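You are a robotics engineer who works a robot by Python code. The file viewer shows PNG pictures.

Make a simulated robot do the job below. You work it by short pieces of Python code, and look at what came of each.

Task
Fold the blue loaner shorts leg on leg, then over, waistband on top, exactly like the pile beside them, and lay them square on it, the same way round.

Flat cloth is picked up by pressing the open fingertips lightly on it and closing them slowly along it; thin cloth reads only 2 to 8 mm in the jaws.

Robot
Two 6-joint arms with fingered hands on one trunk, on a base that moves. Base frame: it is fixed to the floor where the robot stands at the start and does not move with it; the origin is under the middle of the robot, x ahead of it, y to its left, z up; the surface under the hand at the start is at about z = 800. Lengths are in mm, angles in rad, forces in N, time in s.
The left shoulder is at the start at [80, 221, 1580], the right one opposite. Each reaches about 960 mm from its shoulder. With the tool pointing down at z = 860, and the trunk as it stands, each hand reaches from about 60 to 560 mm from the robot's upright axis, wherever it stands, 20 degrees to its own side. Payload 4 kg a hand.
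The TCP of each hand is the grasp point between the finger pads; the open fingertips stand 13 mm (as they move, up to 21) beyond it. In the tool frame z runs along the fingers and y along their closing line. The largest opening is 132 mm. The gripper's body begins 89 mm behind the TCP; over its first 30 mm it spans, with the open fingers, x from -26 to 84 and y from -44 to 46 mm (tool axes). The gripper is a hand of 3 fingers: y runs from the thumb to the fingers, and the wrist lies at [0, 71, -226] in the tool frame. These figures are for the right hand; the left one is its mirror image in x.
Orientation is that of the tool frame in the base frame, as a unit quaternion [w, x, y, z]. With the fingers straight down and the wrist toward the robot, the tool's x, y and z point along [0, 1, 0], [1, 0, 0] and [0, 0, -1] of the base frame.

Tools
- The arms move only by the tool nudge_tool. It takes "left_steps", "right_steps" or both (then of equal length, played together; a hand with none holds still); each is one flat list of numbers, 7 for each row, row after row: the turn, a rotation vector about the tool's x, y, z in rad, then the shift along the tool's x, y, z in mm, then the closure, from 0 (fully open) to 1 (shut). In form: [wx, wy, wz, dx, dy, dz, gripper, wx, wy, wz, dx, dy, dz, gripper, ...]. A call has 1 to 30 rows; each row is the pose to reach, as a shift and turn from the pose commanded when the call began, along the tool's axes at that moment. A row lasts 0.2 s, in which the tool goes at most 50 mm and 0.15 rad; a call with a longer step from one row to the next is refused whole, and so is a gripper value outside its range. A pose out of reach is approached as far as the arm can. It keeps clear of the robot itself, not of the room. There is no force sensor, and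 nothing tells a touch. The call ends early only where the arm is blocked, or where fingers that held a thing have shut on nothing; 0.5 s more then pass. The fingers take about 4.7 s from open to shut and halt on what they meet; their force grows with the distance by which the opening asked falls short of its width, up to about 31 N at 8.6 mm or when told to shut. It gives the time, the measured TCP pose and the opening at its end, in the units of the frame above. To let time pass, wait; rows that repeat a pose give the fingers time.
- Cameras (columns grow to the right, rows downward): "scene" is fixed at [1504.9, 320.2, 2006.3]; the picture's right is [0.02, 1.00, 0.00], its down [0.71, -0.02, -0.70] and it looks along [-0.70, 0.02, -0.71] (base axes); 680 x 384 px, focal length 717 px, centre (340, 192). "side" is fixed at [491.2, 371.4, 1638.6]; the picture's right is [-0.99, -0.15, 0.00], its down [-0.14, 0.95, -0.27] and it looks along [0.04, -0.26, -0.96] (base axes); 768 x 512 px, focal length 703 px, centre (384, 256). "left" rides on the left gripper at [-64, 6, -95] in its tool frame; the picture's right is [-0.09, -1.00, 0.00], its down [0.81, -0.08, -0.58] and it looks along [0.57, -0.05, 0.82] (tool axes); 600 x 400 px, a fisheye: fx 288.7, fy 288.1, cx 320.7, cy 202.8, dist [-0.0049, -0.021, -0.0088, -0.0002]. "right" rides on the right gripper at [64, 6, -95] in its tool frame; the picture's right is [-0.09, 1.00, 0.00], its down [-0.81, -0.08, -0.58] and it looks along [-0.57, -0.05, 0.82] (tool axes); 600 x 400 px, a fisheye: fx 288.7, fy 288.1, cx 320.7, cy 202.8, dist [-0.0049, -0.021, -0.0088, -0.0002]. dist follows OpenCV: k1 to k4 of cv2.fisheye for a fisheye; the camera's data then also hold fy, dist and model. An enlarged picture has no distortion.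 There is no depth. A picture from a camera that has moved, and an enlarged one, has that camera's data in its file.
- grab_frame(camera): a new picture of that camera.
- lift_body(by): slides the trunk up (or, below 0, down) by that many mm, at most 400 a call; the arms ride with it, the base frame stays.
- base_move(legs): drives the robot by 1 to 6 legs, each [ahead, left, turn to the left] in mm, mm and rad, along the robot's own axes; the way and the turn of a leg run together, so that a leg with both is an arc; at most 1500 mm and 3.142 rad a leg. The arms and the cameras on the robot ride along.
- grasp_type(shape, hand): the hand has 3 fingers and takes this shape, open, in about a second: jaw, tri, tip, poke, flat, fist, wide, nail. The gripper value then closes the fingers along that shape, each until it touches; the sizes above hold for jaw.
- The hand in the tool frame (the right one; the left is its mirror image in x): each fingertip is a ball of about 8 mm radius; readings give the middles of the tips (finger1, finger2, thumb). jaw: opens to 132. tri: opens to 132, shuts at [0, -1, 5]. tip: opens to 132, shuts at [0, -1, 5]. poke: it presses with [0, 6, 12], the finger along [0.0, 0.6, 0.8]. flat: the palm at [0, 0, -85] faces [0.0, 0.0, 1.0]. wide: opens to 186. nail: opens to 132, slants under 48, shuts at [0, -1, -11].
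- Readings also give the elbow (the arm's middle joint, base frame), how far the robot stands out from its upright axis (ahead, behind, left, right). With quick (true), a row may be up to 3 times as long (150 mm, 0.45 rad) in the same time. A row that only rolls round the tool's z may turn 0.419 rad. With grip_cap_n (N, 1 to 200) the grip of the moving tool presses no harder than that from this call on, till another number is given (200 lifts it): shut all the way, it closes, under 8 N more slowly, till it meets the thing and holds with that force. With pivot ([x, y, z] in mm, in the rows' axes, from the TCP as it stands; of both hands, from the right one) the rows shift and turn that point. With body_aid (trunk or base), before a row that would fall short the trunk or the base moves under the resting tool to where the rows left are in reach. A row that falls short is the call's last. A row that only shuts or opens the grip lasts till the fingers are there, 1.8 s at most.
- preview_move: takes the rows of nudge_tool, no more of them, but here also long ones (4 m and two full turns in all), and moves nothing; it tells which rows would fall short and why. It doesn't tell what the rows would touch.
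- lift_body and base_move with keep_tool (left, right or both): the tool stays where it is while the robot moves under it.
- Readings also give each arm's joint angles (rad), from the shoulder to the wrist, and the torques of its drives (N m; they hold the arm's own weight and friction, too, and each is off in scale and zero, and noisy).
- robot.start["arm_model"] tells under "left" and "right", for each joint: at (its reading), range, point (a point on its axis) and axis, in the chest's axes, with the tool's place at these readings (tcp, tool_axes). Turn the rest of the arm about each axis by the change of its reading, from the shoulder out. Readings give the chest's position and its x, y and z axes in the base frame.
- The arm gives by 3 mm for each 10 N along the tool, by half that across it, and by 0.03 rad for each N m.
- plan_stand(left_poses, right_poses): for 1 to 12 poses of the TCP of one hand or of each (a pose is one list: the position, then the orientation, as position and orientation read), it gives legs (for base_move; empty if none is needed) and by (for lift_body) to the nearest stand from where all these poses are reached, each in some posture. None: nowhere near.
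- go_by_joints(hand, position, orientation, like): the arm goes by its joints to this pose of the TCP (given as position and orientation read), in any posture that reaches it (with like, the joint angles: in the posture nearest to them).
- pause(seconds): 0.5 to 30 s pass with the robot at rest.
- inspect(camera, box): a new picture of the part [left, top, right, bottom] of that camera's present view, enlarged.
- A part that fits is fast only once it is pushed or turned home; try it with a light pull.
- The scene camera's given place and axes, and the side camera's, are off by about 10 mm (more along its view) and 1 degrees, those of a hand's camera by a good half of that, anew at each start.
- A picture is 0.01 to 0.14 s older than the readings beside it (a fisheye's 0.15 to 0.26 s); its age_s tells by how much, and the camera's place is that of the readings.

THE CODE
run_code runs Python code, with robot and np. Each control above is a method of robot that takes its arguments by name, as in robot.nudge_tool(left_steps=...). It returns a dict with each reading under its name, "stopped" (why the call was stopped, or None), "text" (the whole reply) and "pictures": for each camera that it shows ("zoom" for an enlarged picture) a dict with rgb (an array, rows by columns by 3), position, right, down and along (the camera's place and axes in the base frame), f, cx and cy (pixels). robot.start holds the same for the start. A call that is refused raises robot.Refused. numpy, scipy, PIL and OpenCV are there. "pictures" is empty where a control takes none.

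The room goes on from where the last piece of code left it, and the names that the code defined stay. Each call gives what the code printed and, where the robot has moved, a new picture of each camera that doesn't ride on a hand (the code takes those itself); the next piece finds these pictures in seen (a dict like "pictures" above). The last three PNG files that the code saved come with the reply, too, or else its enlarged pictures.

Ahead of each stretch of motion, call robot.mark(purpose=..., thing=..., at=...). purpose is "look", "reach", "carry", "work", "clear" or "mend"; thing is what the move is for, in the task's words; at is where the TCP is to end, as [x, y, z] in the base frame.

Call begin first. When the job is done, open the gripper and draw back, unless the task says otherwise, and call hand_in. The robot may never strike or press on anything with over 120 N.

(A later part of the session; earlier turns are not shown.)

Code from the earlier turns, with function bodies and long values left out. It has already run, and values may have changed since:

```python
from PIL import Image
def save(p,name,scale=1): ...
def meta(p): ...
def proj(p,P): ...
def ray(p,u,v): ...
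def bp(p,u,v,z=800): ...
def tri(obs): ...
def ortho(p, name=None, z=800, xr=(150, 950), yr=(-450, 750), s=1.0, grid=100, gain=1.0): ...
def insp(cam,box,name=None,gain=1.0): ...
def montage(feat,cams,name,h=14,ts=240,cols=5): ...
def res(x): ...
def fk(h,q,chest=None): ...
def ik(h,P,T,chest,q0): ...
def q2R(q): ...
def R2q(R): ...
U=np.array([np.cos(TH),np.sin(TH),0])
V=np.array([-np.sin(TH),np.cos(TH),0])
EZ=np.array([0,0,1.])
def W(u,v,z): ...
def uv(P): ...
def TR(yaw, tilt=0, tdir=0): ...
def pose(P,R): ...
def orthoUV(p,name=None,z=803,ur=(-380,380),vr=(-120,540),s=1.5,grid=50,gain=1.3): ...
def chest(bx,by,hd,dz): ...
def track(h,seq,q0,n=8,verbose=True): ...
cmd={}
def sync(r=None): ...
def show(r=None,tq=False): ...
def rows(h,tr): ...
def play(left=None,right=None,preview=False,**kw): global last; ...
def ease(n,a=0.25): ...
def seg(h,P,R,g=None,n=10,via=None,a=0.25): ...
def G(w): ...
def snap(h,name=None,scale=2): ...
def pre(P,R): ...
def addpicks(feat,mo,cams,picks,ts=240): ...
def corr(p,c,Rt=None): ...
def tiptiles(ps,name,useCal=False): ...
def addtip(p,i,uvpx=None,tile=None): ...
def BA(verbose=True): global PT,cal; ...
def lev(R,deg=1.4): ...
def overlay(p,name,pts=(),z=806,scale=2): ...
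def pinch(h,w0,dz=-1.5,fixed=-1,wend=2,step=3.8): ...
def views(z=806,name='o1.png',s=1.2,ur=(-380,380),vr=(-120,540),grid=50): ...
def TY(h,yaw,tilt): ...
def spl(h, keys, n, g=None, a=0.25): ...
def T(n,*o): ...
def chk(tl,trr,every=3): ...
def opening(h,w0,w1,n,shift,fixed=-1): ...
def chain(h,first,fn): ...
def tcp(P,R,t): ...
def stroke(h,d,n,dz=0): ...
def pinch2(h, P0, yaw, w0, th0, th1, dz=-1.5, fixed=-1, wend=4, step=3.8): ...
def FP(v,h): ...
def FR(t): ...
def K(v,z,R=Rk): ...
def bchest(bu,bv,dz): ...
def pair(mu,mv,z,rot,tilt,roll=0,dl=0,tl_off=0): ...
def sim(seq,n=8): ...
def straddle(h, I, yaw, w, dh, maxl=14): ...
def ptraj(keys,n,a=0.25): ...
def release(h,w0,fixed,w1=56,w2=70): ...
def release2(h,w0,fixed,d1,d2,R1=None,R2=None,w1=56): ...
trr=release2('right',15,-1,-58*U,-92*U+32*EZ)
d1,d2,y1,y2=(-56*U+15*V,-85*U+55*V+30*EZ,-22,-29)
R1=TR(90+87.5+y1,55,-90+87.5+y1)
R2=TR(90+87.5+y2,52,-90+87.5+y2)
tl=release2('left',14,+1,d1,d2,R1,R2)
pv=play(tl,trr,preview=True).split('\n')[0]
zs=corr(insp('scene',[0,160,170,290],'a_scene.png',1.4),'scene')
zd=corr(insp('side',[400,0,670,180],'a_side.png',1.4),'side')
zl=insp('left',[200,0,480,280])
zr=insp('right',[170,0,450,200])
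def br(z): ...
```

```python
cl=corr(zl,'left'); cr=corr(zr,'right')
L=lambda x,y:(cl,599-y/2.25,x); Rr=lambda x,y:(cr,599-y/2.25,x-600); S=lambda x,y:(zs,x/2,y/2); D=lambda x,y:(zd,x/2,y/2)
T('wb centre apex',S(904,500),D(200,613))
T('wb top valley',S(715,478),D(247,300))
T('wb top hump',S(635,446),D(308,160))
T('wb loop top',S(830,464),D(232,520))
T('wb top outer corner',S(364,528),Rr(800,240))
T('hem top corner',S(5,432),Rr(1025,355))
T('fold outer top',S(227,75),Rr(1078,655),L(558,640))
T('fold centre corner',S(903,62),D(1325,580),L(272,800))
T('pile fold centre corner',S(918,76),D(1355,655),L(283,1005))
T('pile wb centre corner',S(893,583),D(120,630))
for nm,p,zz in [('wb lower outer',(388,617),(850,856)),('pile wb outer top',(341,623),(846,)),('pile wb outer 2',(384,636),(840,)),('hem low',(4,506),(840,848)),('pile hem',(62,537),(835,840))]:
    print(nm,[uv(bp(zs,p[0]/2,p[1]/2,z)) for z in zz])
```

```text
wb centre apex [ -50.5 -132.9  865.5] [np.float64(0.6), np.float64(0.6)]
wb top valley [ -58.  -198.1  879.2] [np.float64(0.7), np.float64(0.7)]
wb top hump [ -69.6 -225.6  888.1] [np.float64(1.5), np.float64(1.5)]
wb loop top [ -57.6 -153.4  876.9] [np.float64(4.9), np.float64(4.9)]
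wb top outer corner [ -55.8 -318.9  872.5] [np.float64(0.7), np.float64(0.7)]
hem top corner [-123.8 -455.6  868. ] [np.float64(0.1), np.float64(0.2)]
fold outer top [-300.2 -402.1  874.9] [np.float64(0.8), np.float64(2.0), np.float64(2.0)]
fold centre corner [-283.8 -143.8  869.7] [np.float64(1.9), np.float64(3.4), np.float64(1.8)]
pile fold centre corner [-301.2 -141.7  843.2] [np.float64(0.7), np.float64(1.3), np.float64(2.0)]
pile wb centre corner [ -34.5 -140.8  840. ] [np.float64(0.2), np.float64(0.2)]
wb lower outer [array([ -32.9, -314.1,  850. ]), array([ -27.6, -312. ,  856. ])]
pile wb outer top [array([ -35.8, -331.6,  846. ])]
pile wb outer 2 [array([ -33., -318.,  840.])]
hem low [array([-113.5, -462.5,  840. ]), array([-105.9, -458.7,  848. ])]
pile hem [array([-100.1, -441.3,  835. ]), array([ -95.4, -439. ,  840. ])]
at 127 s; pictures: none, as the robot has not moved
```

```python
best=None
for dl,dr in [(-15*U+60*V+90*EZ,-25*U-10*V+90*EZ),(0*U+70*V+90*EZ,-10*U-20*V+90*EZ),(10*U+60*V+90*EZ,0*U-20*V+90*EZ)]:
    tl=seg('left',cmd['left'][0]+dl,cmd['left'][1],g=0.0,n=14); trr=seg('right',cmd['right'][0]+dr,cmd['right'][1],g=0.0,n=14)
    chk(tl,trr); pv=play(tl,trr,preview=True).split('\n')[0]; print(pv)
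    if 'every row' in pv: best=(tl,trr); break
if best:
    robot.mark(purpose='clear',thing='folded blue shorts on the pile',at=list(map(float,trr[-1][0])))
    r=play(*best); show(False)
    insp('scene',[0,130,240,310],'a_scene.png',1.3)
```

```text
left err 0.0 min [ 0.95 -0.39  1.49  1.58 -1.71  1.11] max [ 1.16 -0.37  1.77  1.63 -1.53  1.4 ] step 0.03 elbow [-678.5 -264.3 1191.3] zmin 1191 wrist [-545.8   38.4 1095.5]
right err 0.0 min [-1.15 -0.31  1.71 -0.26 -1.61  1.17] max [-1.09 -0.24  2.03 -0.25 -1.36  1.17] step 0.03 elbow [-668.2 -684.4 1185.4] zmin 1181 wrist [-528.8 -370.  1198.8]
every row is in reach
t 129.7 stopped None base [-136.8, -365.6, 0.128] chest z 1554.0
  l uv [-357.5  -79.8 1013.1] err [-0.  -2.7  0.7] rot [ 0.006  0.004 -0.002] w 132.0 q [ 1.17 -0.39  1.79  1.57 -1.72  1.4 ]
    tips [[-11.9, 73.7, 5.2], [12.3, 73.7, 3.9], [-0.3, -74.7, 4.6]] tip z [952.1, 952.8, 1068.8] 
  r uv [-381.6 -379.  1013.4] err [ 0.2 -2.6 -0.6] rot [0.006 0.004 0.   ] w 131.7 q [-1.16 -0.33  2.04 -0.26 -1.61  1.18]
    tips [[11.6, 74.1, 4.6], [-11.9, 74.4, 5.1], [-0.4, -75.2, 4.1]] tip z [1072.2, 1072.0, 948.9]
at 130 s; pictures: scene, side, a_scene.png
```

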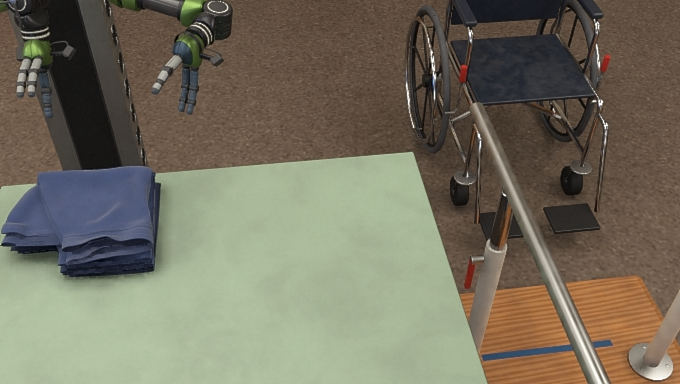

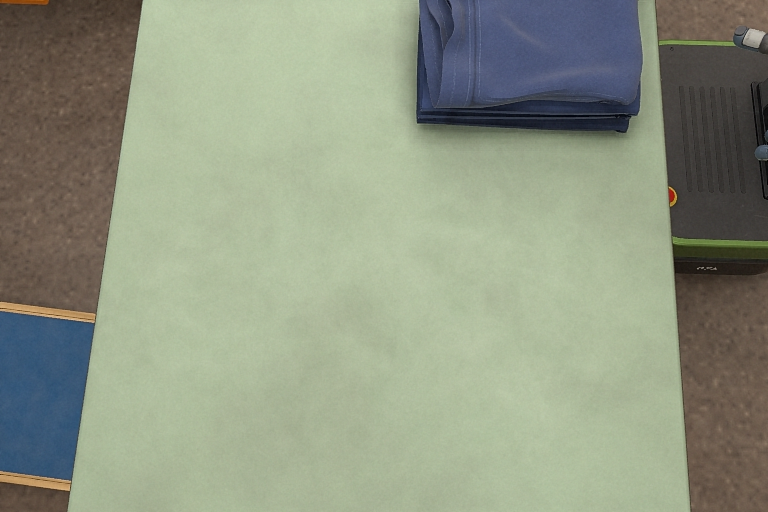

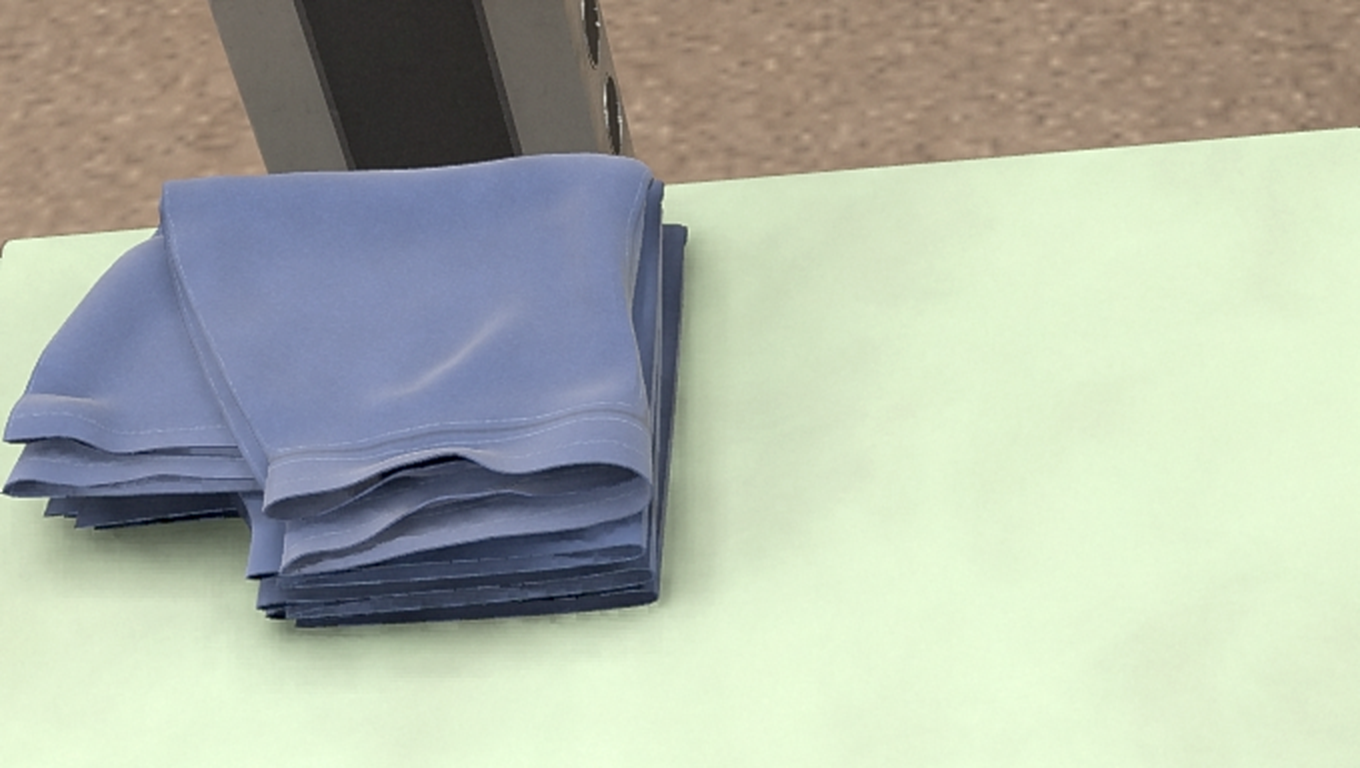

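Request:
hand_in()

```text
Handed in.
```

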